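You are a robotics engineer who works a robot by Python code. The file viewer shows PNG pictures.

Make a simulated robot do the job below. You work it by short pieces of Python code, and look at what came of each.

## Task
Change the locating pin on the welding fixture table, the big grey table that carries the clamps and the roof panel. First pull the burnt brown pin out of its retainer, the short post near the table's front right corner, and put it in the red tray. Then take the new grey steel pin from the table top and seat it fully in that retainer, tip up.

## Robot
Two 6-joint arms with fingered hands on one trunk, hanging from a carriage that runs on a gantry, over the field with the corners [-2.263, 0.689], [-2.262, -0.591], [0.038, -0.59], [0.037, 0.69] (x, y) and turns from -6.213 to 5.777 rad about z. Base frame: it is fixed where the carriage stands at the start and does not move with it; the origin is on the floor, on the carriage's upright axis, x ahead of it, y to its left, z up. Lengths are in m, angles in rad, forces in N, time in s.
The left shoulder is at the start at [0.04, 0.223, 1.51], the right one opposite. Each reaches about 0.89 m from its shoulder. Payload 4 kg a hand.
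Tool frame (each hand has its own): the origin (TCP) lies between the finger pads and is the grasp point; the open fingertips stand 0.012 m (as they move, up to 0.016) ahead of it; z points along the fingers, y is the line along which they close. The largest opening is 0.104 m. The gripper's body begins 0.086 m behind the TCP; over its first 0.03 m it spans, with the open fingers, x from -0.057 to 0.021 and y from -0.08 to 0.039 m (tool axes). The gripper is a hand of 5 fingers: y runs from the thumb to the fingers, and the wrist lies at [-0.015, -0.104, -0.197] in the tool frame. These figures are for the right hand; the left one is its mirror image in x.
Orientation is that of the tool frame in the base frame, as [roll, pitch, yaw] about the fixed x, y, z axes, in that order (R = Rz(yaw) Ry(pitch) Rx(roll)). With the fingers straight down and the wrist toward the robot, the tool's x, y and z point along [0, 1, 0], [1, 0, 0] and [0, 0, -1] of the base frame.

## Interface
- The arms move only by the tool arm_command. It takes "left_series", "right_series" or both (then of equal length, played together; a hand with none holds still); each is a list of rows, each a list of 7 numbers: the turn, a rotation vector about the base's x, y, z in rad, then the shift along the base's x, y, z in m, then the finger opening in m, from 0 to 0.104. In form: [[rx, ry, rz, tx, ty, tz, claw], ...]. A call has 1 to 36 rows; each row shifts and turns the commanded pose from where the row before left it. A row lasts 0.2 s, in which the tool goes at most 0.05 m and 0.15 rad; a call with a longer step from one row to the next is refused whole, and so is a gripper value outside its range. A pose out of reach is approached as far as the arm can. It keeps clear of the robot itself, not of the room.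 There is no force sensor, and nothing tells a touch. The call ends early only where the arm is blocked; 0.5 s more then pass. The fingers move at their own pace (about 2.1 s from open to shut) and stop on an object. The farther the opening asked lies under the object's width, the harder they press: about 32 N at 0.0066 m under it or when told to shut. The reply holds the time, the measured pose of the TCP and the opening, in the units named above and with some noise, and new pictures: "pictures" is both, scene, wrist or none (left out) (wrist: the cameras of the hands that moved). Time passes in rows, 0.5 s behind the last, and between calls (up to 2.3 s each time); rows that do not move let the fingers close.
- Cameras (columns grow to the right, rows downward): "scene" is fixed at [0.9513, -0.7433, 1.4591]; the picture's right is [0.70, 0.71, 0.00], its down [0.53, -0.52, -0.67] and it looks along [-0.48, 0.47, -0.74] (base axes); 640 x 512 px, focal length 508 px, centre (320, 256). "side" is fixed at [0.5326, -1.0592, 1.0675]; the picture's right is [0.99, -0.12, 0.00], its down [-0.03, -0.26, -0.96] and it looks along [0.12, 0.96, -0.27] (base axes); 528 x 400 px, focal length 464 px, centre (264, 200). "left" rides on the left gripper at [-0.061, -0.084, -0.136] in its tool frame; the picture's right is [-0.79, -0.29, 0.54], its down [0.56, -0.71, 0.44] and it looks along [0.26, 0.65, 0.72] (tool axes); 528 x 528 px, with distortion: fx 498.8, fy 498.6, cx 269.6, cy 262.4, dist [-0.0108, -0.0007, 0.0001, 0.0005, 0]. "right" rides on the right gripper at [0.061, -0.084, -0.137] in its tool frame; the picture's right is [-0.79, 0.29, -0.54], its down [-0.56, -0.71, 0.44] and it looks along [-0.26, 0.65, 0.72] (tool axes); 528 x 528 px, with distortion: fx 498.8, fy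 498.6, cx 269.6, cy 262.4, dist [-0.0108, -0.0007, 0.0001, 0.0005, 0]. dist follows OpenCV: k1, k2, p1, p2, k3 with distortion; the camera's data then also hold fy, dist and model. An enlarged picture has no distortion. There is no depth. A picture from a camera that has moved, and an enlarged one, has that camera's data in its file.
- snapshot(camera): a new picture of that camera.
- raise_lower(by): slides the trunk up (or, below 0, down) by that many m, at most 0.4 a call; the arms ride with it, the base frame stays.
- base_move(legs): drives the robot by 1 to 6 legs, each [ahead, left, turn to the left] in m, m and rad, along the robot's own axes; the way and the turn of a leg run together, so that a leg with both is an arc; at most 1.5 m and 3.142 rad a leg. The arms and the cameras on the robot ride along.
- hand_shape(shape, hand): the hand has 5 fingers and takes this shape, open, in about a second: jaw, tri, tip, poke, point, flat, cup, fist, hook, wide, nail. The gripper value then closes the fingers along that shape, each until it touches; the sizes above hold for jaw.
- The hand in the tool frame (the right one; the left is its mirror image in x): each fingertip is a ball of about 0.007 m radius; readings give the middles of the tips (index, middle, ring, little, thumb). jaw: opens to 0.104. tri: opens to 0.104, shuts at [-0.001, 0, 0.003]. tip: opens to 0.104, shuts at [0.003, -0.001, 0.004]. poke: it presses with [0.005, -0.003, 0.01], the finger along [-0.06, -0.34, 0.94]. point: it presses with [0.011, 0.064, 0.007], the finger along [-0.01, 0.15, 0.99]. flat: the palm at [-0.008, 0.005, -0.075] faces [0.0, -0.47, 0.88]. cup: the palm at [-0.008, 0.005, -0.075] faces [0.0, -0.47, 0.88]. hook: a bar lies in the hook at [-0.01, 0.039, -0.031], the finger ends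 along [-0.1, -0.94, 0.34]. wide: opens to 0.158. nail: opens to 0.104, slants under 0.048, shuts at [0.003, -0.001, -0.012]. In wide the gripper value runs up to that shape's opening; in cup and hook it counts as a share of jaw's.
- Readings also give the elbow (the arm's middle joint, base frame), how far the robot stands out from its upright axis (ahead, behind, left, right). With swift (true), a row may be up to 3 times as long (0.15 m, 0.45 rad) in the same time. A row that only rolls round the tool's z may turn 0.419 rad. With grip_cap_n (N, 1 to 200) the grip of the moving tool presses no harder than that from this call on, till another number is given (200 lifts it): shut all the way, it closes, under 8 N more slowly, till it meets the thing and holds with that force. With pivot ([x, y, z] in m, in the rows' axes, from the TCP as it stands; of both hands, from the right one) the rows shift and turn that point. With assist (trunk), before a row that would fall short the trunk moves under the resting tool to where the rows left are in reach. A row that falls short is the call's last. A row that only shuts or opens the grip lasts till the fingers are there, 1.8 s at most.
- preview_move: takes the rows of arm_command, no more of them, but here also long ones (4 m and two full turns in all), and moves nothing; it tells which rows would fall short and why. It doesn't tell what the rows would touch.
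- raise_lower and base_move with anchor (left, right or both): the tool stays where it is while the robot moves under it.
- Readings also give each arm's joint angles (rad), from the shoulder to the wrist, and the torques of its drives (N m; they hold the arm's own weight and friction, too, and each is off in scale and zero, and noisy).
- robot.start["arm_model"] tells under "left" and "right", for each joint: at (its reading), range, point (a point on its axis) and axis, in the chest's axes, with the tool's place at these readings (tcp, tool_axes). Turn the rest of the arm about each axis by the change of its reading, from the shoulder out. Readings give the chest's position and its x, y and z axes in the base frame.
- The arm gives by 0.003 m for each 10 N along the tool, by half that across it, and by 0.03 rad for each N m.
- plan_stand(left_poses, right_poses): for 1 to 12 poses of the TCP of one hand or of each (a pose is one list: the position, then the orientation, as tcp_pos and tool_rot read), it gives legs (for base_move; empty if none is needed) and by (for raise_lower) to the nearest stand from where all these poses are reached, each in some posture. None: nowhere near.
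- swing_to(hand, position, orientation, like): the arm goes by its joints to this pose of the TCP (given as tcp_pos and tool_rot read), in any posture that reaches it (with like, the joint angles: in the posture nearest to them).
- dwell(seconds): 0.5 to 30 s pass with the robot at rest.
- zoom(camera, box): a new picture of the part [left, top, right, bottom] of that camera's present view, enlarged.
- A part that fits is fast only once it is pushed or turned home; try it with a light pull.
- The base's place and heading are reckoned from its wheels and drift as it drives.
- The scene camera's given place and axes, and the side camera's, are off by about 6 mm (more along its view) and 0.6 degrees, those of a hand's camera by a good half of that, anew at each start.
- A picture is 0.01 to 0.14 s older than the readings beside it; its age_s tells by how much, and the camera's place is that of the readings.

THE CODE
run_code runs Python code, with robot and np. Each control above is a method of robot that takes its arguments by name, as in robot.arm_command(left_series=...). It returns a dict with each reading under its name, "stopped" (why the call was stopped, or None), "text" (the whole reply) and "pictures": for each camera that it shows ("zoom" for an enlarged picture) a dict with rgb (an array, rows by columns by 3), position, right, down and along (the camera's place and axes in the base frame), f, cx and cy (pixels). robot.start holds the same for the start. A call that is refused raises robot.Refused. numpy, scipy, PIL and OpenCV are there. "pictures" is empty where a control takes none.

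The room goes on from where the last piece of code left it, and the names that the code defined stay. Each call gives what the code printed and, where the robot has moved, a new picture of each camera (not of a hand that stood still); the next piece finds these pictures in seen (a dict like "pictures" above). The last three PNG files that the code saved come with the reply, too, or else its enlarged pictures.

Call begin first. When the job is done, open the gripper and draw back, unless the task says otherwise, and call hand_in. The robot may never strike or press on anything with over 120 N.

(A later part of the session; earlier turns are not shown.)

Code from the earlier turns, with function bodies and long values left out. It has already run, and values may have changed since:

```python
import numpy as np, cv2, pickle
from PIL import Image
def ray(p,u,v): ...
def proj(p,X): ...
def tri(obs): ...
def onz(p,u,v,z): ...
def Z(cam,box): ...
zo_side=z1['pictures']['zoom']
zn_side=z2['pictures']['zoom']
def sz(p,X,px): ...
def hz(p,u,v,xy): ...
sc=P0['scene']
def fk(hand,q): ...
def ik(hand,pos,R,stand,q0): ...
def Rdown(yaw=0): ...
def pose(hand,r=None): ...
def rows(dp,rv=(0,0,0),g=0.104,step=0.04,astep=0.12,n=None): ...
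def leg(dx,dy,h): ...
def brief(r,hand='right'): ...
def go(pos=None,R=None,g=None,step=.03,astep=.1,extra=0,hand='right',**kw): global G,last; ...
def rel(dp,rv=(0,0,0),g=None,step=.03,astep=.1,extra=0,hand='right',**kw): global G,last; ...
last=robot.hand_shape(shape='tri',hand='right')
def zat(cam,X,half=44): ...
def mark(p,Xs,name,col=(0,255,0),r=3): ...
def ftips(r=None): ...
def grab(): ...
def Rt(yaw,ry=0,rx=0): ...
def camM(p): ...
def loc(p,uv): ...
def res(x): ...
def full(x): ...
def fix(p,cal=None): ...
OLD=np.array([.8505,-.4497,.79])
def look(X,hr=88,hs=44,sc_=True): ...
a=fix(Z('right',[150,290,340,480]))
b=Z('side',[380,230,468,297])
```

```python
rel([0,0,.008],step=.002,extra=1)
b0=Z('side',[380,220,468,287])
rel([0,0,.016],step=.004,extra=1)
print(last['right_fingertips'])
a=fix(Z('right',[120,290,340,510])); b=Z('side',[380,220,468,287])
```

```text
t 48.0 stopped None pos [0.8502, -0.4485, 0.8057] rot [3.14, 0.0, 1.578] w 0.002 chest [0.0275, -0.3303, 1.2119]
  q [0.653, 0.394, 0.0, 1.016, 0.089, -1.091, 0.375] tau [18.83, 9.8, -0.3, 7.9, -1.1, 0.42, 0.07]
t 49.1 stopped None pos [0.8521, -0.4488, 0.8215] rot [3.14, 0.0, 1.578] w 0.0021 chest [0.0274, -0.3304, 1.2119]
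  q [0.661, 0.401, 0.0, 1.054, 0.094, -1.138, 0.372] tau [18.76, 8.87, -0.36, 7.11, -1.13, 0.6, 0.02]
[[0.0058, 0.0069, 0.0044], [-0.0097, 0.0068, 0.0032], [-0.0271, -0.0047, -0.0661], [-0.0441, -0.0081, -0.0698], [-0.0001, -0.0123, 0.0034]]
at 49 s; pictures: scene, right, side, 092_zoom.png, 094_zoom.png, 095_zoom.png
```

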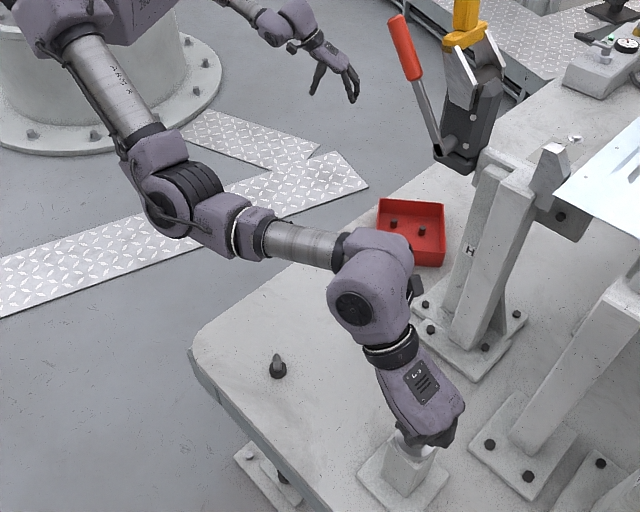

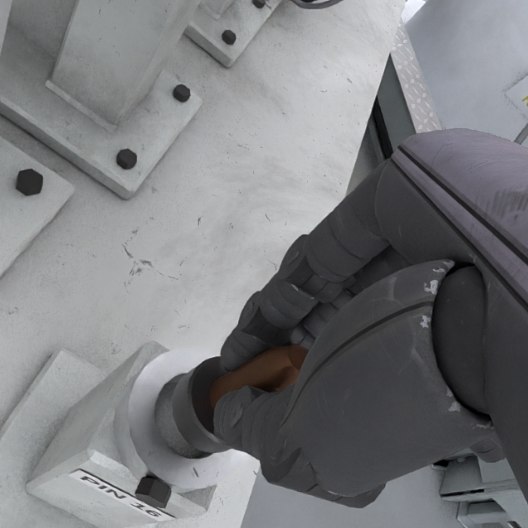

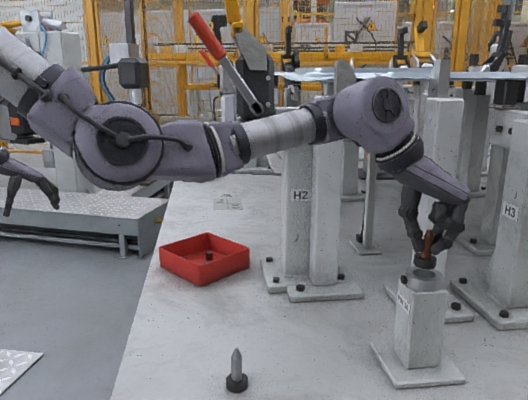

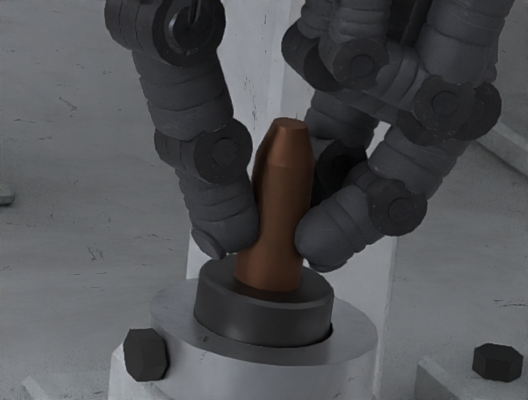

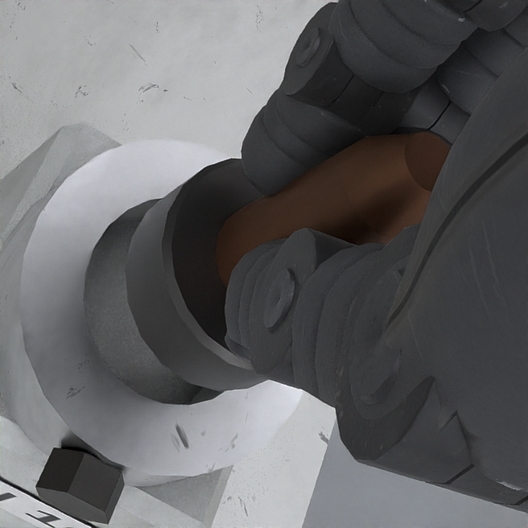

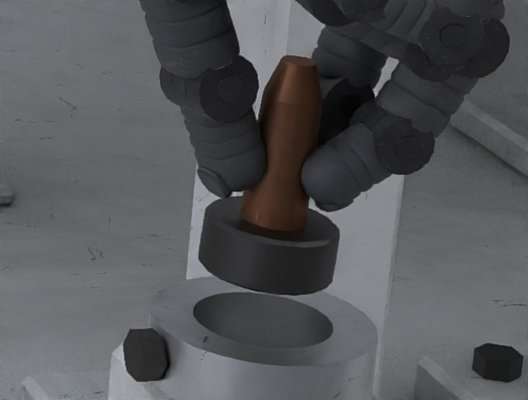

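```python
qr=last['right_joint angles']
for st in [(0.0,0.0,1.21,.545),(0.0,0.06,1.21,.545),(-0.05,0.06,1.21,.545)]:
    print(st)
    for X in [[.45,-.39+st[1]+.33,.76],[.56,-.035,.76],[.56,-.035,.655]]:
        q,e,pts=ik('right',X,Rdown(0),st,qr); print('  ',X,q.round(2),round(e,4),'elbow',pts[3].round(2))
for X in [[.7,-.42,.86],[.6,-.38,.8],[.5,-.36,.76],[.46,-.36,.76]]:
    q,e,pts=ik('right',X,Rdown(0),(.0275,-.33,1.21,.545),qr); print('  ',X,q.round(2),round(e,4),'elbow',pts[3].round(2))
print([onz(sc,545,80,z) for z in (0.2,0.3)])
rel([0,0,.035],step=.012)
rel([-.13,.02,0],step=.02,extra=1)
a=fix(Z('right',[120,290,340,510])); b=zat('side',pose('right')[0]); ZB=Z('scene',[365,395,472,481])
```

```text
(0.0, 0.0, 1.21, 0.545)
   [0.45, -0.06, 0.76] [-0.31 -0.21  0.    2.19 -0.47 -1.27  0.42] 0.0 elbow [ 0.05 -0.15  0.88]
   [0.56, -0.035, 0.76] [-0.   -0.01  0.    1.91 -0.34 -1.34  0.52] 0.0 elbow [ 0.17 -0.15  0.87]
   [0.56, -0.035, 0.655] [-0.04 -0.01  0.    1.6  -0.38 -1.01  0.66] 0.0 elbow [ 0.16 -0.16  0.86]
(0.0, 0.06, 1.21, 0.545)
   [0.45, 0.0, 0.76] [-0.31 -0.21  0.    2.19 -0.47 -1.27  0.42] 0.0 elbow [ 0.05 -0.09  0.88]
   [0.56, -0.035, 0.76] [-0.12  0.2   0.    2.   -0.16 -1.34  0.62] 0.0 elbow [ 0.18 -0.17  0.87]
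   [0.56, -0.035, 0.655] [-0.14  0.14  0.    1.68 -0.24 -1.01  0.68] 0.0 elbow [ 0.16 -0.16  0.87]
(-0.05, 0.06, 1.21, 0.545)
   [0.45, 0.0, 0.76] [-0.19 -0.06  0.    2.09 -0.37 -1.33  0.5 ] 0.0 elbow [ 0.06 -0.11  0.87]
   [0.56, -0.035, 0.76] [ 0.01  0.26  0.    1.85 -0.1  -1.32  0.62] 0.0 elbow [ 0.17 -0.17  0.88]
   [0.56, -0.035, 0.655] [-0.01  0.2   0.    1.54 -0.18 -0.99  0.66] 0.0 elbow [ 0.16 -0.15  0.87]
   [0.7, -0.42, 0.86] [ 0.27  0.36  0.    1.84  0.03 -1.55  0.56] 0.0 elbow [ 0.34 -0.54  0.91]
   [0.6, -0.38, 0.8] [ 0.04  0.06  0.    1.99 -0.26 -1.47  0.51] 0.0 elbow [ 0.23 -0.5   0.87]
   [0.5, -0.36, 0.76] [-0.2  -0.25  0.    2.1  -0.51 -1.28  0.41] 0.0 elbow [ 0.1  -0.45  0.88]
   [0.46, -0.36, 0.76] [-0.31 -0.38  0.    2.17 -0.59 -1.2   0.34] 0.0 elbow [ 0.05 -0.42  0.9 ]
[array([0.0793, 1.6575, 0.2   ]), array([0.1485, 1.4668, 0.3   ])]
t 50.1 stopped None pos [0.8509, -0.448, 0.8579] rot [3.141, 0.0, 1.578] w 0.002 chest [0.0275, -0.3305, 1.2119]
  q [0.679, 0.421, 0.0, 1.134, 0.11, -1.236, 0.367] tau [18.64, 9.24, 0.14, 7.22, -1.08, 0.65, 0.07]
t 52.1 stopped None pos [0.7205, -0.429, 0.8571] rot [3.141, 0.0, 1.577] w 0.0001 chest [0.0277, -0.3304, 1.2119]
  q [0.297, 0.396, 0.0, 1.772, 0.068, -1.506, 0.548] tau [12.92, 8.74, 0.09, 6.27, -0.93, 0.4, 0.05]
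at 52 s; pictures: scene, right, side, 099_zoom.png, 101_zoom.png, 102_zoom.png
```

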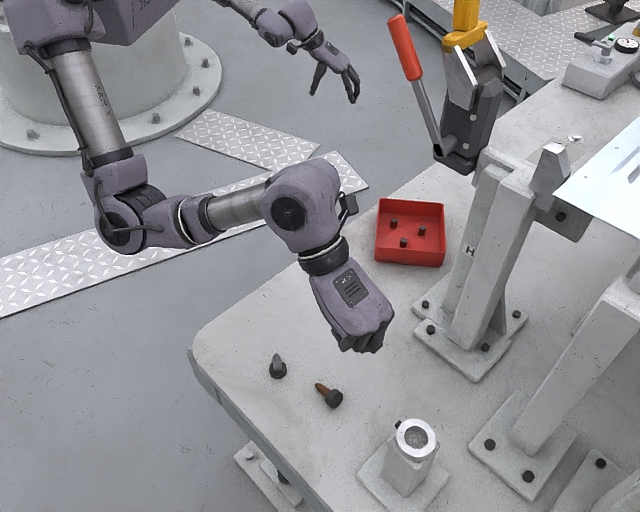

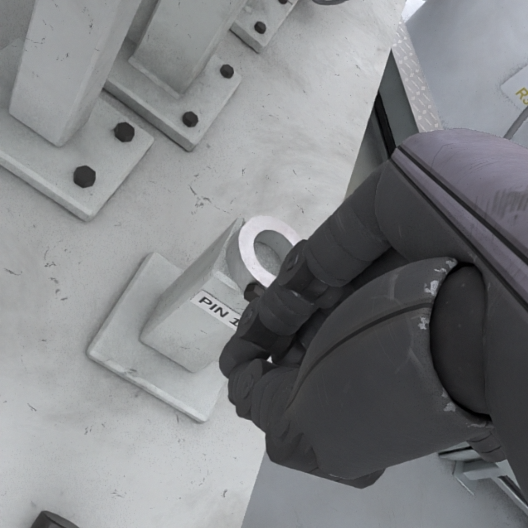

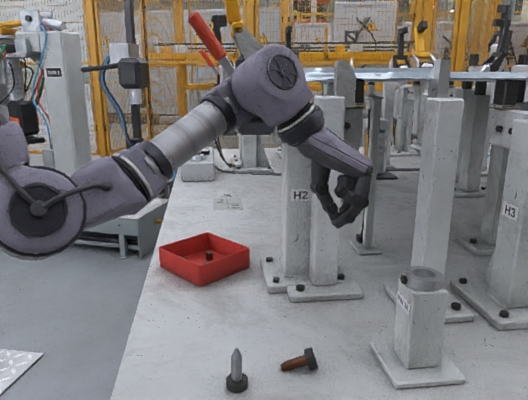

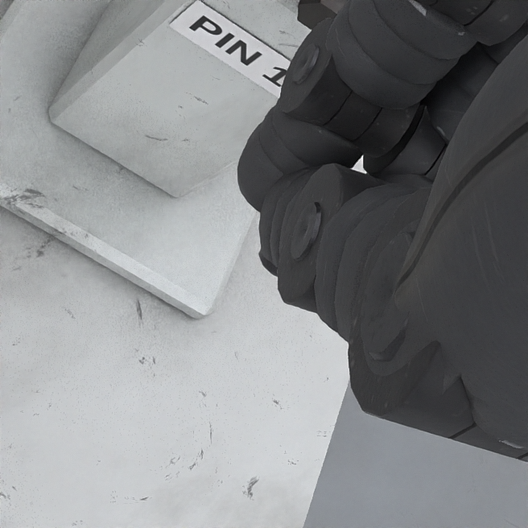

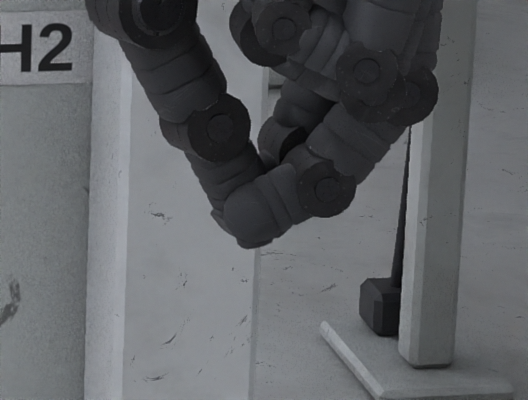

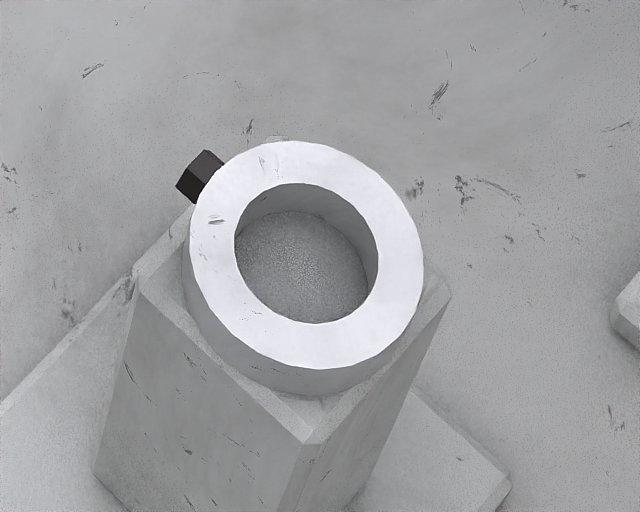

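```python
last=robot.dwell(seconds=1.0); print(last['right_fingertips'])
zf_sc=Z('scene',[255,335,362,421]); zf_sd=Z('side',[215,320,321,400])
```

```text
[[0.0055, 0.0044, 0.0038], [-0.01, -0.0046, -0.0004], [-0.0271, -0.0047, -0.0661], [-0.0423, -0.0072, -0.0717], [0.0003, -0.002, 0.0004]]
at 53 s; pictures: scene, side, 105_zoom.png, 106_zoom.png
```

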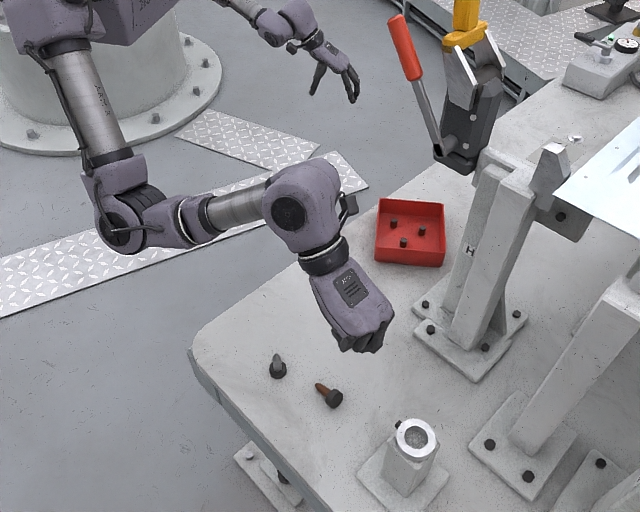

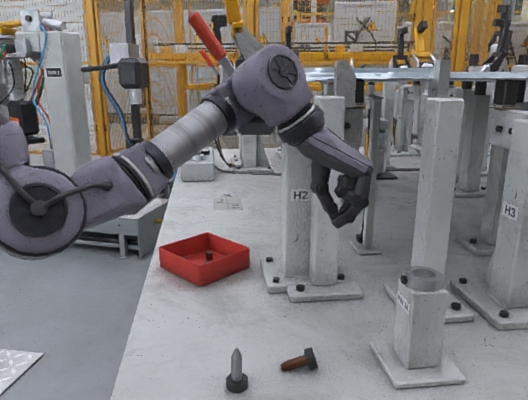

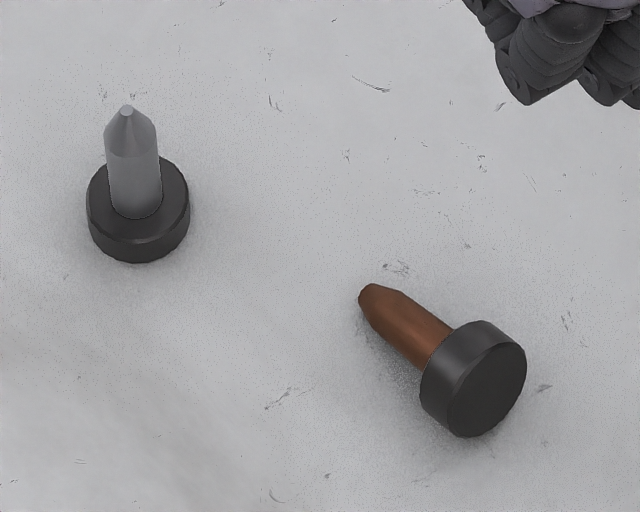

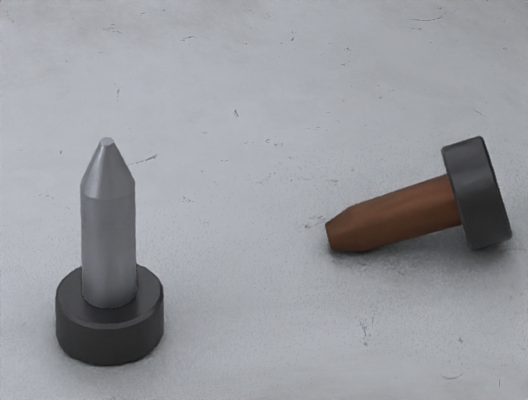

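```python
t_=tri([(zf_sc,366,293),(zf_sd,329,235)]); b_=tri([(zf_sc,487,389),(zf_sd,494,187)]); print(t_,b_)
rel([0,0,0],g=0.04,extra=1,grip_cap_n=10)
qr=last['right_joint angles']; stn=(.0275,-.33,1.212,.545)
for yaw in [.5,1.0,1.3,1.57,1.75]:
  for X in [[.67,-.43,.74],[.67,-.43,.635]]:
    q,e,pts=ik('right',X,Rt(yaw,-.24*(yaw>1.4)),stn,qr); print(yaw,X,q.round(2),round(e,4),'elbow',pts[3].round(2),'wrist',pts[5].round(2))
go([.66,-.44,.76],Rt(0))
W=[fix(zat('right',[.67,-.43,.63],66))]
```

```text
(array([ 0.6319, -0.4374,  0.6254]), [0.0028715873178792543, 0.002871587317879199]) (array([ 0.6838, -0.439 ,  0.6394]), [0.002850728578055977, 0.002850728578056097])
t 54.5 stopped None pos [0.7205, -0.4291, 0.8571] rot [3.141, -0.001, 1.578] w 0.0394 chest [0.0275, -0.3304, 1.2119]
  q [0.298, 0.398, 0.0, 1.77, 0.07, -1.508, 0.548] tau [12.45, 8.79, 0.22, 6.6, -1.03, 0.53, 0.1]
0.5 [0.67, -0.43, 0.74] [ 0.03  0.46  0.    1.73  0.39 -1.11  0.13] 0.0 elbow [ 0.29 -0.61  0.9 ] wrist [ 0.59 -0.49  0.94]
0.5 [0.67, -0.43, 0.635] [ 0.07  0.34  0.    1.4   0.35 -0.83 -0.02] 0.0 elbow [ 0.28 -0.57  0.89] wrist [ 0.59 -0.49  0.83]
1.0 [0.67, -0.43, 0.74] [ 0.09  0.59  0.    1.65  0.86 -1.14 -0.45] 0.0 elbow [ 0.32 -0.64  0.93] wrist [ 0.63 -0.53  0.94]
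1.0 [0.67, -0.43, 0.635] [ 0.15  0.45  0.    1.31  0.85 -0.96 -0.72] 0.0 elbow [ 0.32 -0.59  0.91] wrist [ 0.63 -0.53  0.83]
1.3 [0.67, -0.43, 0.74] [ 0.18  0.62  0.    1.54  1.07 -1.26 -0.81] 0.0 elbow [ 0.35 -0.63  0.94] wrist [ 0.66 -0.53  0.94]
1.3 [0.67, -0.43, 0.635] [ 0.26  0.48  0.    1.16  1.03 -1.12 -1.1 ] 0.0 elbow [ 0.35 -0.58  0.92] wrist [ 0.66 -0.53  0.83]
1.57 [0.67, -0.43, 0.74] [ 0.11  0.63  0.    1.62  1.08 -1.2  -1.13] 0.0 elbow [ 0.33 -0.64  0.94] wrist [ 0.64 -0.53  0.94]
1.57 [0.67, -0.43, 0.635] [ 0.18  0.48  0.    1.26  1.05 -1.07 -1.42] 0.0 elbow [ 0.33 -0.59  0.92] wrist [ 0.64 -0.53  0.83]
1.75 [0.67, -0.43, 0.74] [ 0.18  0.62  0.    1.56  1.11 -1.33 -1.31] 0.0 elbow [ 0.35 -0.63  0.94] wrist [ 0.66 -0.53  0.94]
1.75 [0.67, -0.43, 0.635] [ 0.26  0.47  0.    1.19  1.05 -1.2  -1.6 ] 0.0 elbow [ 0.35 -0.58  0.92] wrist [ 0.66 -0.53  0.83]
t 55.8 stopped None pos [0.659, -0.4381, 0.7602] rot [3.14, 0.001, 1.57] w 0.0396 chest [0.0274, -0.3303, 1.212]
  q [0.037, 0.326, 0.0, 1.794, -0.038, -1.286, 0.628] tau [9.41, 8.14, -0.21, 7.11, -1.04, 0.37, 0.09]
at 56 s; pictures: scene, right, side, 111_zoom.png
```

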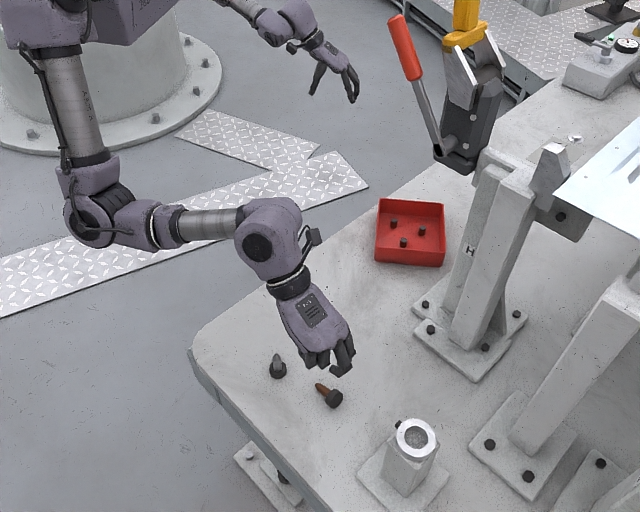

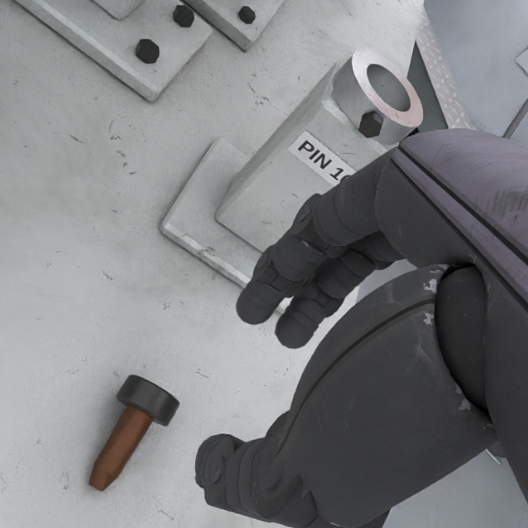

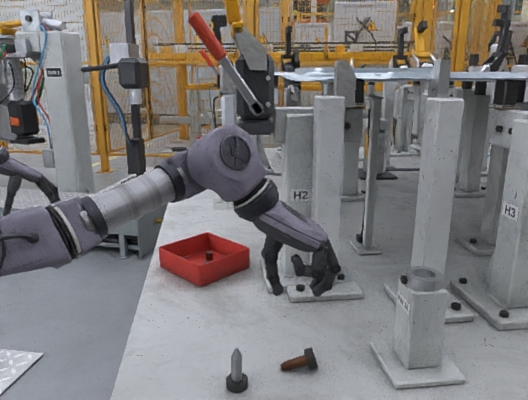

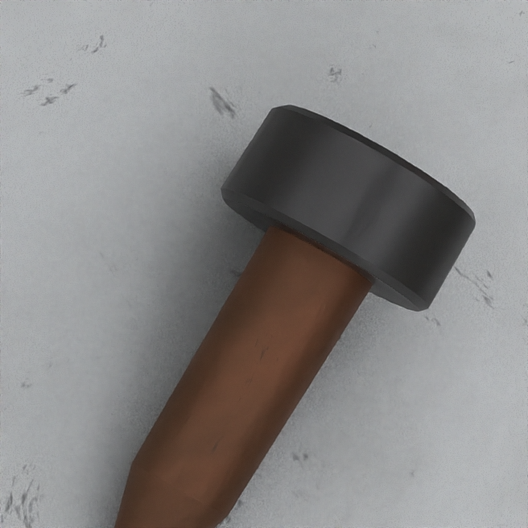

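```python
W=[fix(Z('right',[60,360,210,510]))]
go([.655,-.44,.72],Rt(np.pi/2,-.24),extra=1)
W.append(fix(zat('right',[.66,-.44,.63],88)))
```

```text
t 59.5 stopped None pos [0.6562, -0.4396, 0.7199] rot [3.14, 0.242, 3.138] w 0.0396 chest [0.0274, -0.3304, 1.2119]
  q [0.044, 0.644, 0.0, 1.63, 1.101, -1.14, -1.15] tau [8.42, 11.83, 0.3, 6.0, -0.32, 0.38, 0.12]
at 59 s; pictures: scene, right, side, 113_zoom.png, 116_zoom.png
```

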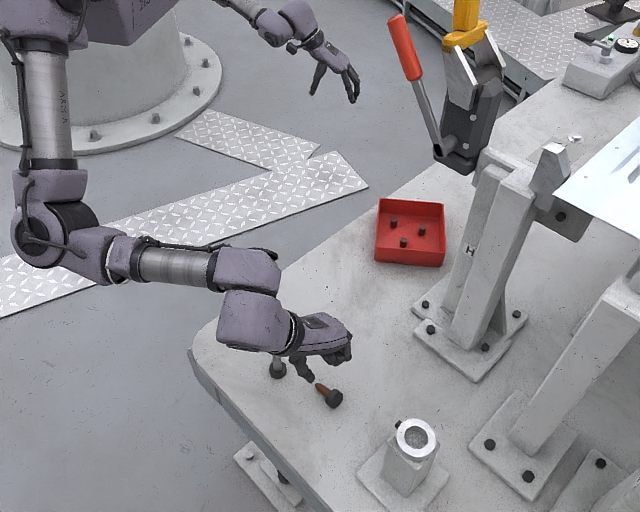

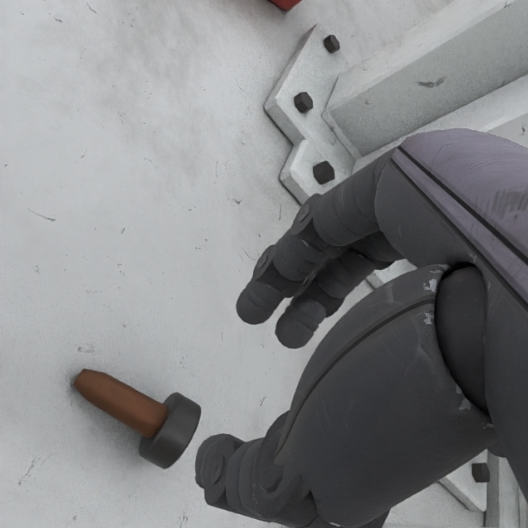

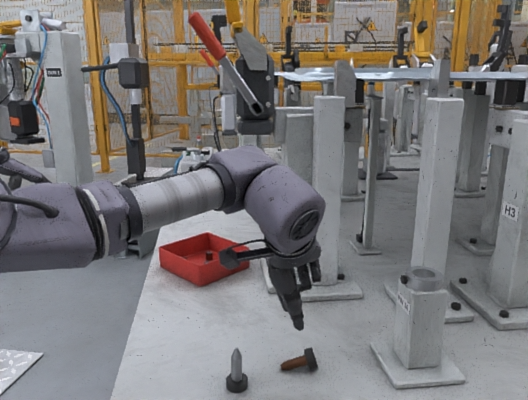

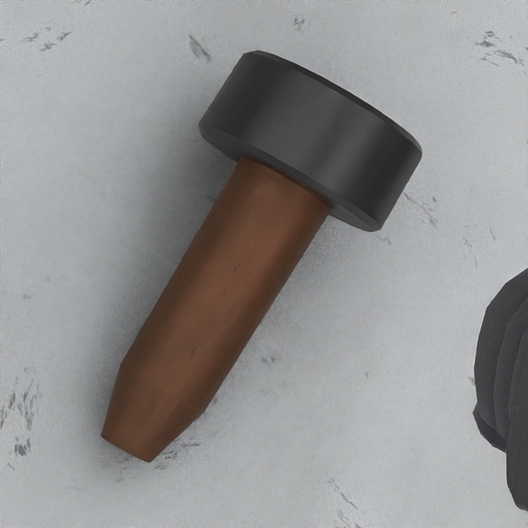

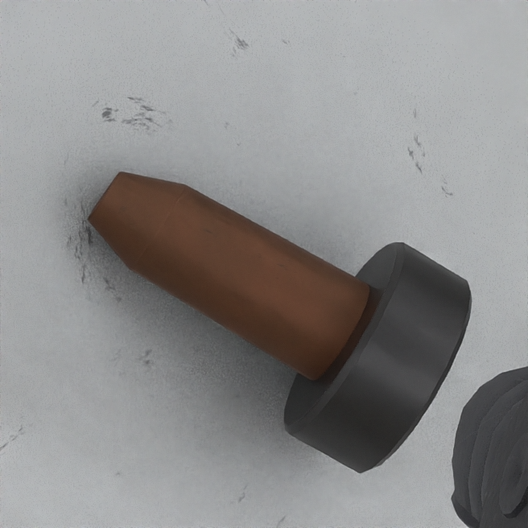

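```python
tp,e=tri([(W[0],126,449),(W[1],104,195)]); print(tp,e)
cf,e=tri([(W[0],288,179),(W[1],343,333)]); print(cf,e)
cb,e=tri([(W[0],335,101),(W[1],416,380)]); print(cb,e)
print(np.linalg.norm(tp-cf),np.linalg.norm(cf-cb),(tp-cf)/np.linalg.norm(tp-cf))
print('table marks',tri([(W[0],266,360),(W[1],147,357)]), tri([(W[0],25,440),(W[1],108,115)]))
print(proj(W[1],onz(W[0],266,360,.616)),proj(W[1],onz(W[0],25,440,.616)),proj(W[1],onz(W[0],199,47,.616)),proj(W[1],onz(W[0],186,459,.616)))
# side-camera offset from the retainer
print(hz(zo_side,240,175,(.8505,-.4497)), hz(zn_side,269,328,(.565,-.4657)))
```

```text
[ 0.6387 -0.4361  0.6246] [0.001031420101194565, 0.0010314201011944646]
[ 0.6787 -0.4372  0.6354] [0.0010785822498000377, 0.0010785822497997378]
[ 0.692  -0.4379  0.6381] [0.0007543749626521774, 0.0007543749626521987]
0.041444460556014556 0.013650566613808805 [-0.9654  0.0257 -0.2594]
table marks (array([ 0.659 , -0.4503,  0.6195]), [0.0009741899922208266, 0.0009741899922207248]) (array([ 0.6348, -0.4238,  0.6194]), [0.001468584188672785, 0.0014685841886728063])
[146.4242 377.1372] [112.6496 137.7765] [412.5429 308.2892] [ 70.2172 290.2224]
[ 0.8489 -0.4489  0.7747] [ 0.5634 -0.4656  0.6151]
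at 59 s; pictures: none, as the robot has not moved
```

```python
print(onz(W[1],343,333,.6354),onz(W[1],104,195,.6248))
cf2=(cf+2*onz(W[1],343,333,.6354))/3
ax=np.array([-.968,.024,-.25]); ax/=np.linalg.norm(ax)
ty=np.cross([0,0,-1],ax); ty/=np.linalg.norm(ty); tz=np.cross(ax,ty); Rg=np.array([ax,ty,tz]).T; print(Rg)
Pg=cf2+ax*.0175-Rg@np.array([-.0012,-.0005,.0028]); print(Pg)
go(Pg-tz*.03,Rg,step=.015,extra=1)
a=fix(zat('right',cf2+ax*.015,110)); mark(a,[cf2,cf2+ax*.0415,*ftips()],'a.png')
b=zat('side',Pg); Image.fromarray(b['rgb']).save('b.png')
```

```text
[ 0.6775 -0.4371  0.6354] [ 0.6375 -0.4361  0.6248]
[[-0.968   0.0248  0.2499]
 [ 0.024   0.9997 -0.0062]
 [-0.25    0.     -0.9682]]
[ 0.6591 -0.4362  0.6334]
t 60.9 stopped None pos [0.6509, -0.437, 0.6616] rot [3.14, 0.253, 3.12] w 0.0396 chest [0.0274, -0.3305, 1.2119]
  q [0.059, 0.541, 0.0, 1.482, 1.047, -1.063, -1.276] tau [8.85, 11.5, -0.23, 6.27, -0.08, 0.44, 0.04]
at 61 s; pictures: scene, right, side, a.png, b.png
```

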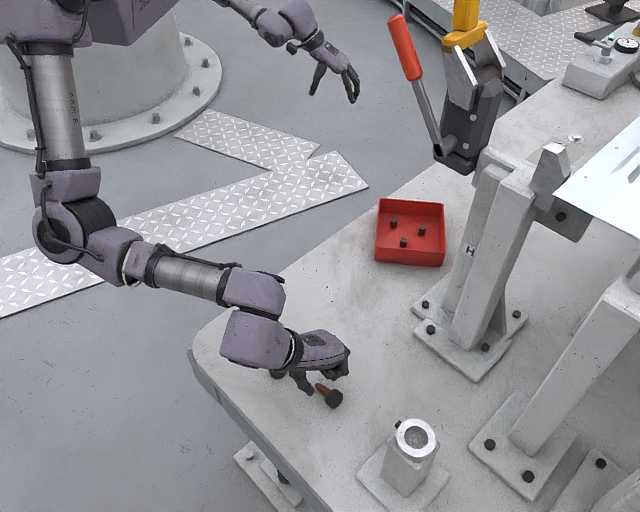

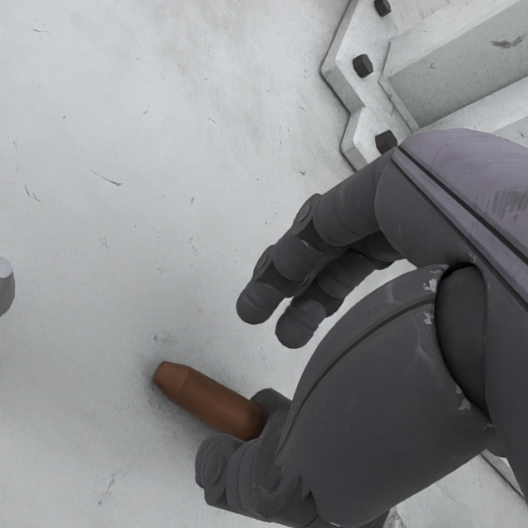

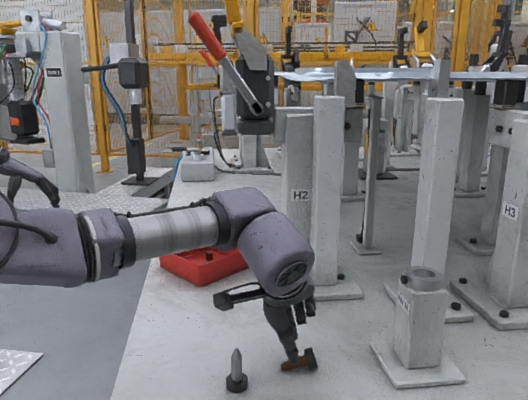

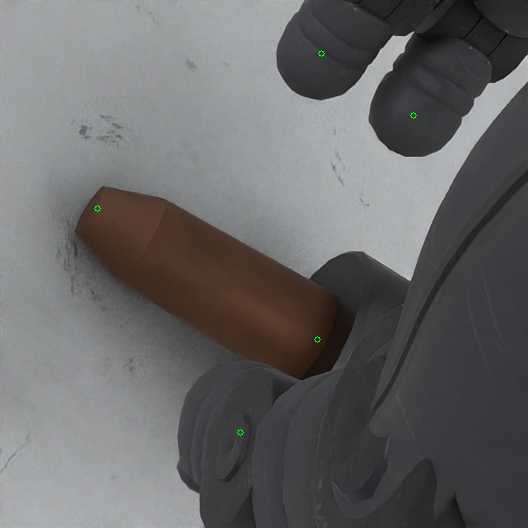

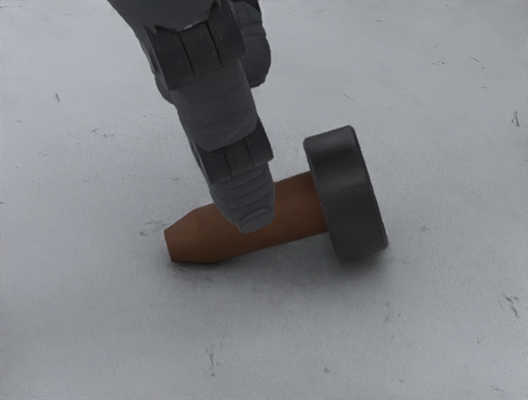

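```python
Pg=Pg+ax*.001
go(Pg,Rg,g=0.034,step=.006,extra=1)
print(ftips())
b0=zat('side',Pg)
rel([0,0,0],g=0.0,extra=2,grip_cap_n=8)
print(last['right_fingertips'])
a=fix(Z('right',[140,280,340,480])); b=zat('side',Pg)
```

```text
t 62.3 stopped None pos [0.6585, -0.4357, 0.6344] rot [3.136, 0.251, 3.111] w 0.0354 chest [0.0275, -0.3304, 1.212]
  q [0.113, 0.496, 0.0, 1.346, 1.049, -1.031, -1.368] tau [8.74, 10.8, -0.39, 6.31, -0.24, 0.14, 0.12]
[[ 0.652  -0.4105  0.629 ]
 [ 0.6701 -0.4124  0.6335]
 [ 0.6699 -0.443   0.6938]
 [ 0.6839 -0.4468  0.7048]
 [ 0.6584 -0.4608  0.6312]]
t 64.2 stopped None pos [0.6586, -0.4362, 0.6343] rot [3.136, 0.251, 3.111] w 0.0125 chest [0.0277, -0.3304, 1.2119]
  q [0.112, 0.497, 0.0, 1.346, 1.047, -1.031, -1.367] tau [8.84, 10.29, 0.1, 4.95, -0.34, 0.1, 0.06]
[[0.0061, 0.0105, 0.0036], [-0.0098, 0.0107, 0.0025], [-0.026, -0.0071, -0.0562], [-0.0426, -0.0104, -0.0631], [-0.0001, -0.0159, 0.0026]]
at 64 s; pictures: scene, right, side, 126_zoom.png, 128_zoom.png, 130_zoom.png
```

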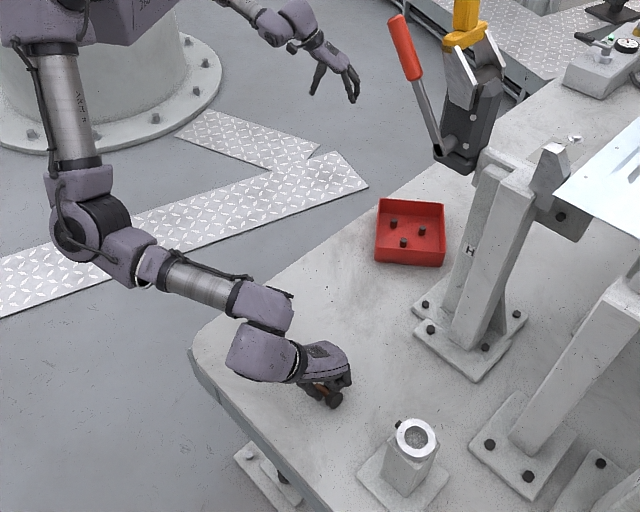

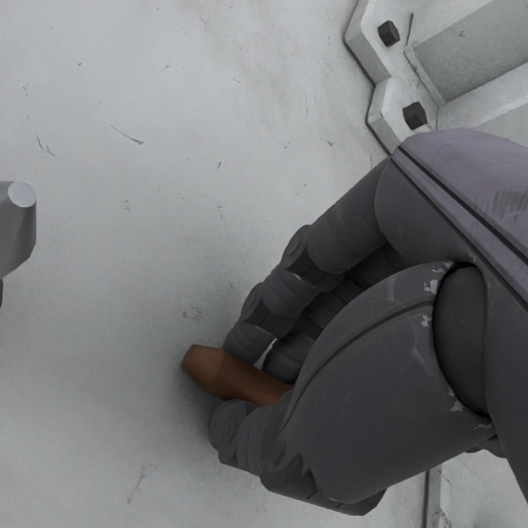

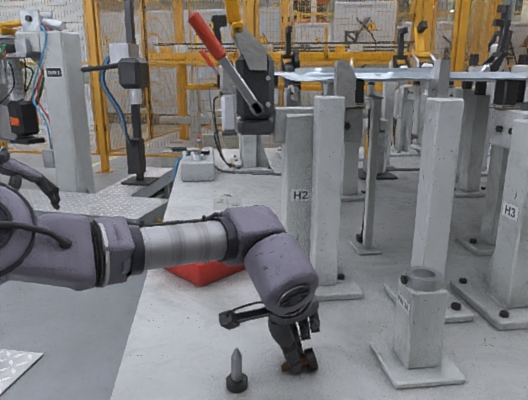

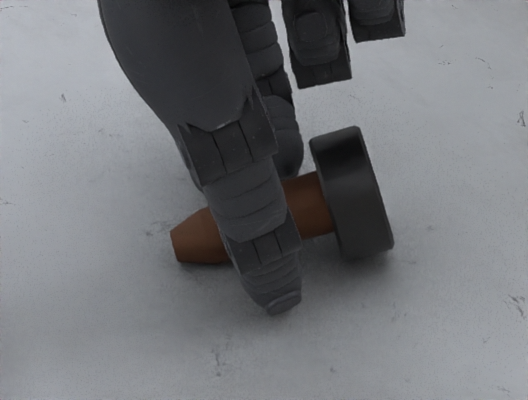

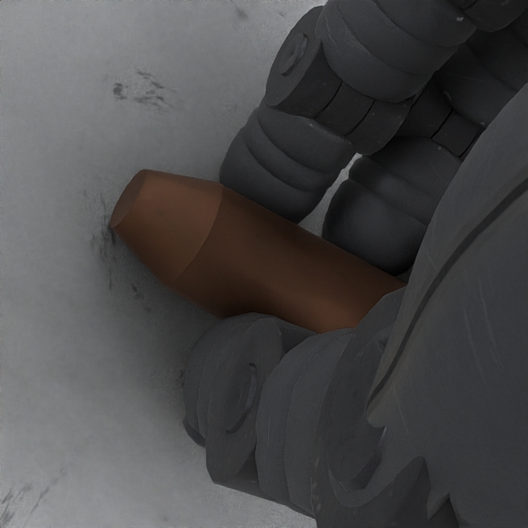

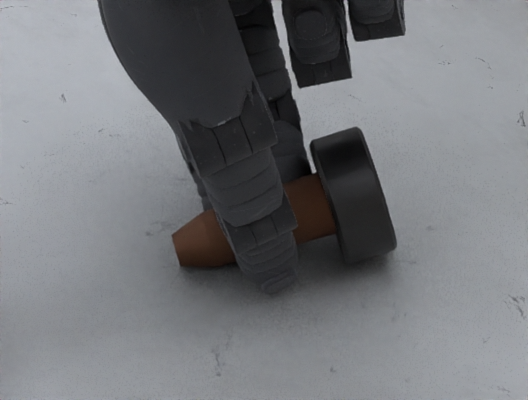

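```python
rel([0,0,.010],step=.003,extra=1)
a0=Z('right',[140,280,340,480]); b0=zat('side',Pg); print(last['right_fingertips'])
last=robot.dwell(seconds=4); brief(last); print(last['right_fingertips'])
a1=Z('right',[140,280,340,480]); b1=zat('side',Pg)
Image.fromarray(np.hstack([a0['rgb'],a1['rgb']])).save('a.png'); Image.fromarray(np.hstack([b0['rgb'],b1['rgb']])).save('b.png')
```

```text
t 65.7 stopped None pos [0.6578, -0.4348, 0.6435] rot [3.138, 0.251, 3.112] w 0.0093 chest [0.0274, -0.3304, 1.2119]
  q [0.101, 0.51, 0.0, 1.388, 1.044, -1.044, -1.333] tau [9.75, 11.46, -0.17, 6.62, -0.23, 0.15, 0.09]
[[0.0061, 0.0105, 0.0036], [-0.0094, 0.0081, 0.0032], [-0.0272, -0.0039, -0.0663], [-0.0433, -0.0078, -0.0709], [-0.001, -0.0149, 0.0025]]
t 69.7 stopped None pos [0.6575, -0.4348, 0.6437] rot [3.138, 0.253, 3.112] w 0.0072 chest [0.0274, -0.3304, 1.2119]
  q [0.099, 0.51, 0.0, 1.389, 1.042, -1.044, -1.332] tau [9.87, 10.64, -0.25, 6.72, -0.06, 0.36, 0.07]
[[0.0059, 0.0092, 0.004], [-0.0094, 0.0081, 0.0032], [-0.0272, -0.0039, -0.0663], [-0.0433, -0.0078, -0.0709], [-0.001, -0.0149, 0.0025]]
at 70 s; pictures: scene, right, side, a.png, b.png
```

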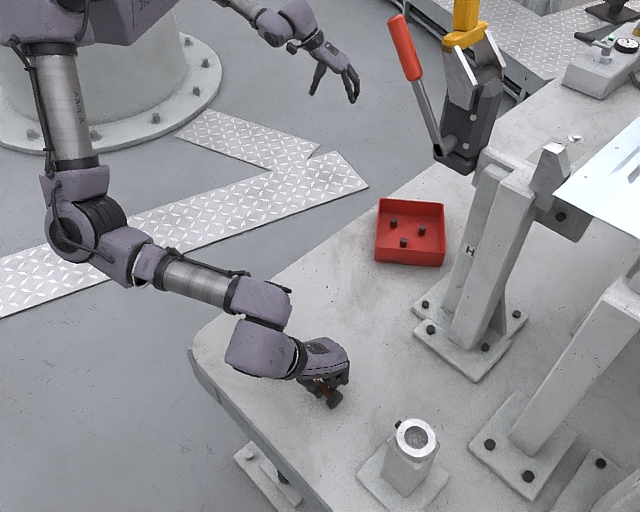

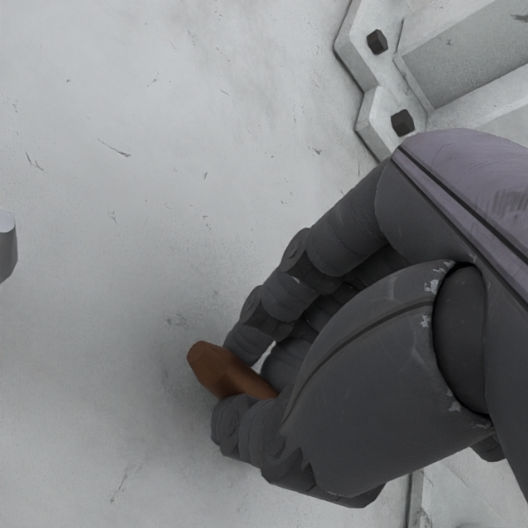

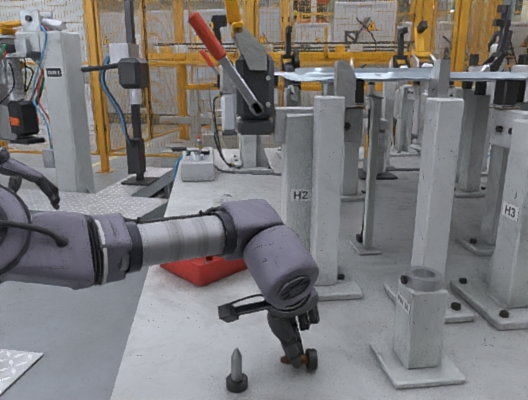

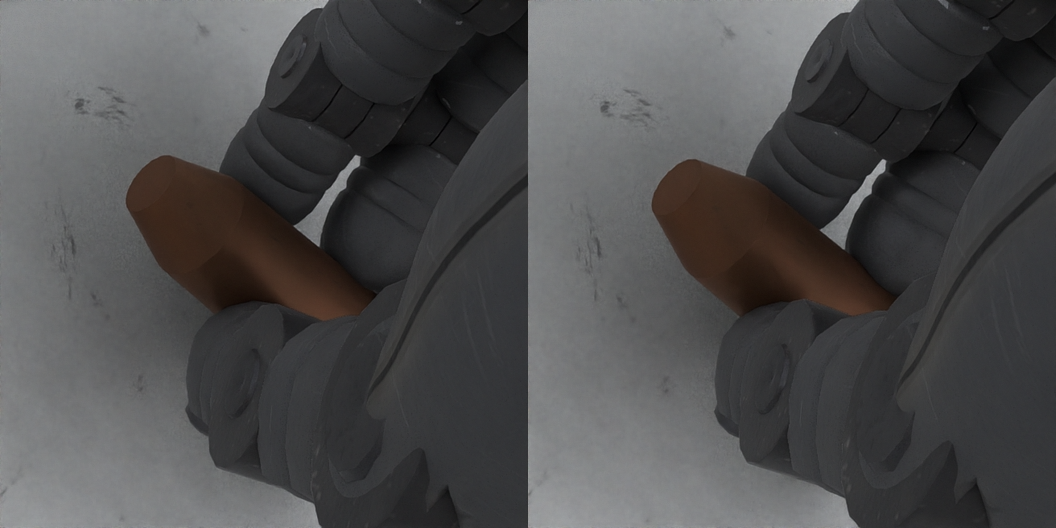

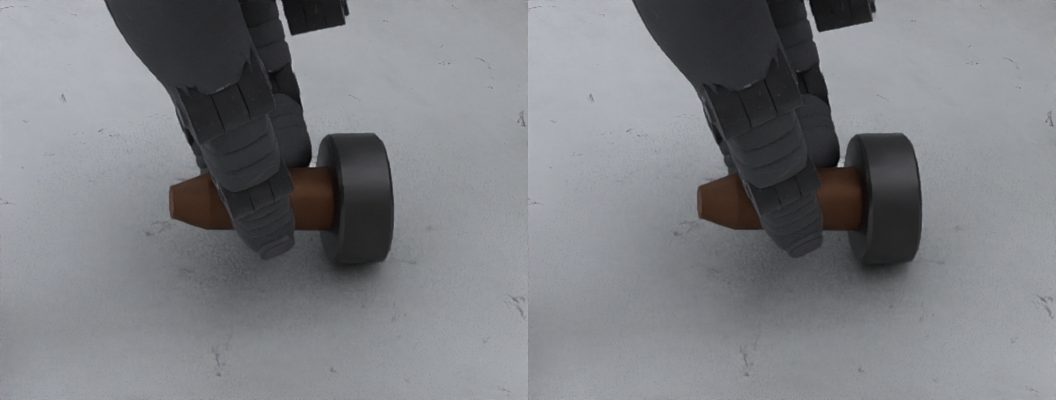

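```python
rel([0,0,-.005],step=.002,extra=1)
rel([0,0,0],g=0.034,extra=2)
rel([0,0,.035],step=.012)
go(pose('right')[0]+[-.005,-.01,0],Rt(np.pi/2,0),extra=1)
W=[fix(zat('right',[.66,-.44,.63],110))]; b=zat('side',Pg)
```

```text
t 70.6 stopped None pos [0.6578, -0.4344, 0.6408] rot [3.137, 0.254, 3.111] w 0.0077 chest [0.0275, -0.3304, 1.212]
  q [0.103, 0.504, 0.0, 1.377, 1.044, -1.038, -1.344] tau [8.37, 10.15, -0.24, 5.37, -0.38, 0.33, 0.11]
t 72.4 stopped None pos [0.6572, -0.4352, 0.6394] rot [3.14, 0.252, 3.113] w 0.0337 chest [0.0275, -0.3304, 1.2119]
  q [0.105, 0.503, 0.0, 1.37, 1.044, -1.038, -1.347] tau [9.66, 10.93, -0.09, 6.07, -0.08, 0.31, 0.08]
t 73.4 stopped None pos [0.6573, -0.4363, 0.6738] rot [3.14, 0.254, 3.113] w 0.0337 chest [0.0276, -0.3305, 1.2119]
  q [0.072, 0.552, 0.0, 1.499, 1.04, -1.079, -1.243] tau [8.8, 11.26, 0.24, 6.66, -0.09, 0.32, 0.1]
t 74.5 stopped None pos [0.6514, -0.4463, 0.6727] rot [-3.14, -0.004, 3.141] w 0.0337 chest [0.0272, -0.3304, 1.2119]
  q [0.243, 0.562, 0.0, 1.274, 1.152, -1.335, -1.26] tau [11.01, 10.94, -0.17, 6.26, -0.08, 0.2, 0.08]
at 75 s; pictures: scene, right, side, 146_zoom.png, 148_zoom.png
```

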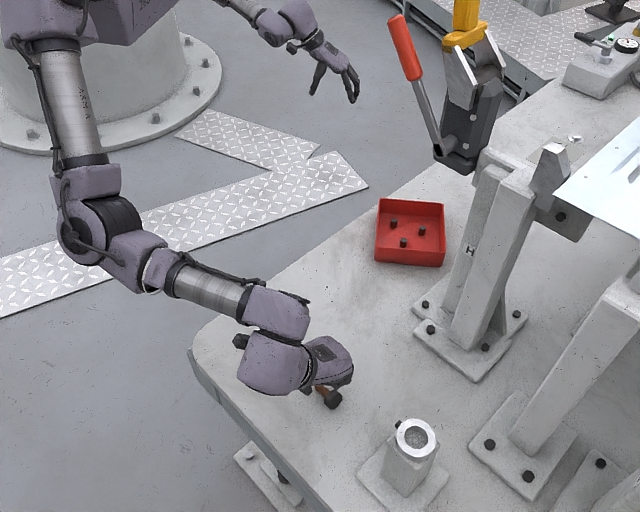

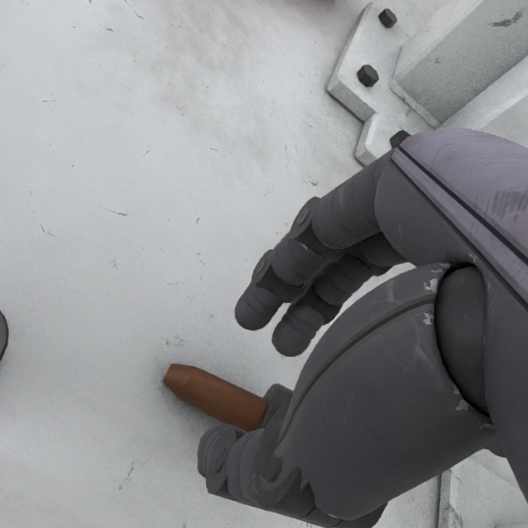

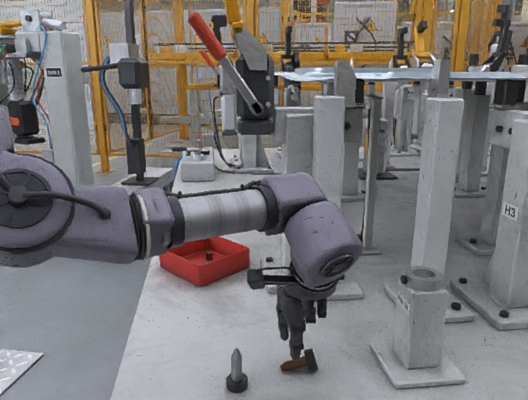

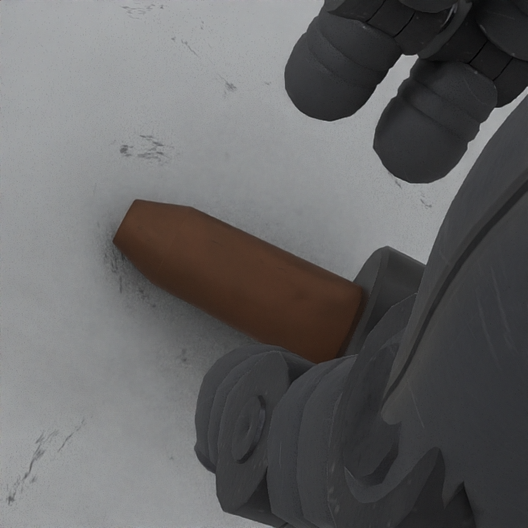

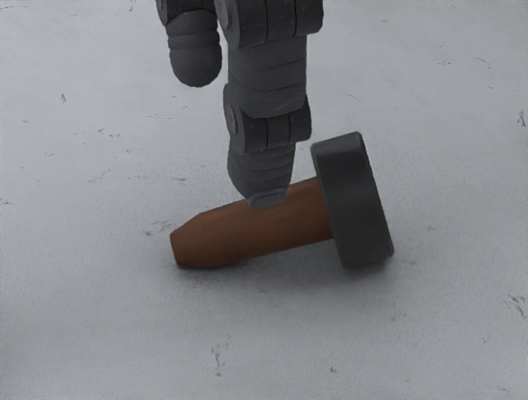

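```python
tp=onz(W[0],124,221,.6248); cf=onz(W[0],345,330,.6354); print(tp,cf)
d=(tp-cf); yaw=np.arctan2(d[1],d[0])-np.pi/2; yaw=(yaw+np.pi)%(2*np.pi)-np.pi; print(yaw)
Rg=Rt(yaw,0); dh=Rg[:,0]
Pg=cf+dh*.018; Pg[2]=.6315; Pg+=Rg[:,1]*.0015; print(Pg)
go(Pg+[0,0,.03],Rg,g=.038,step=.015,extra=1)
go(Pg,Rg,step=.006,extra=1)
print(ftips())
b0=zat('side',Pg)
rel([0,0,0],g=0.0,extra=8,grip_cap_n=12)
print(last['right_fingertips'])
a=fix(Z('right',[140,280,340,480])); b=zat('side',Pg)
```

```text
[ 0.6385 -0.4376  0.6248] [ 0.6783 -0.4392  0.6354]
1.5301285840990833
[ 0.6604 -0.437   0.6315]
t 75.5 stopped None pos [0.6602, -0.4369, 0.66] rot [-3.136, 0.002, 3.102] w 0.037 chest [0.0272, -0.3304, 1.2119]
  q [0.283, 0.52, 0.0, 1.206, 1.101, -1.302, -1.26] tau [11.59, 11.47, 0.12, 6.48, 0.05, 0.11, 0.06]
t 76.9 stopped None pos [0.662, -0.436, 0.6331] rot [3.133, -0.001, 3.104] w 0.037 chest [0.0275, -0.3304, 1.2119]
  q [0.328, 0.49, 0.0, 1.061, 1.108, -1.258, -1.365] tau [11.99, 10.41, -0.2, 6.32, 0.03, 0.05, 0.11]
[[ 0.6548 -0.4099  0.6298]
 [ 0.6729 -0.4108  0.6291]
 [ 0.6877 -0.4447  0.6883]
 [ 0.7039 -0.4487  0.6952]
 [ 0.6614 -0.4623  0.6295]]
t 79.7 stopped None pos [0.6617, -0.4364, 0.6327] rot [3.135, -0.002, 3.101] w 0.0093 chest [0.0274, -0.3304, 1.2119]
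  q [0.326, 0.49, 0.0, 1.061, 1.108, -1.258, -1.365] tau [12.91, 10.97, 0.03, 6.77, 0.1, 0.09, 0.11]
[[0.0057, 0.0121, 0.0033], [-0.0105, 0.011, 0.004], [-0.0266, -0.0042, -0.0644], [-0.0431, -0.0074, -0.0707], [-0.0001, -0.0131, 0.0021]]
at 80 s; pictures: scene, right, side, 153_zoom.png, 155_zoom.png, 157_zoom.png
```

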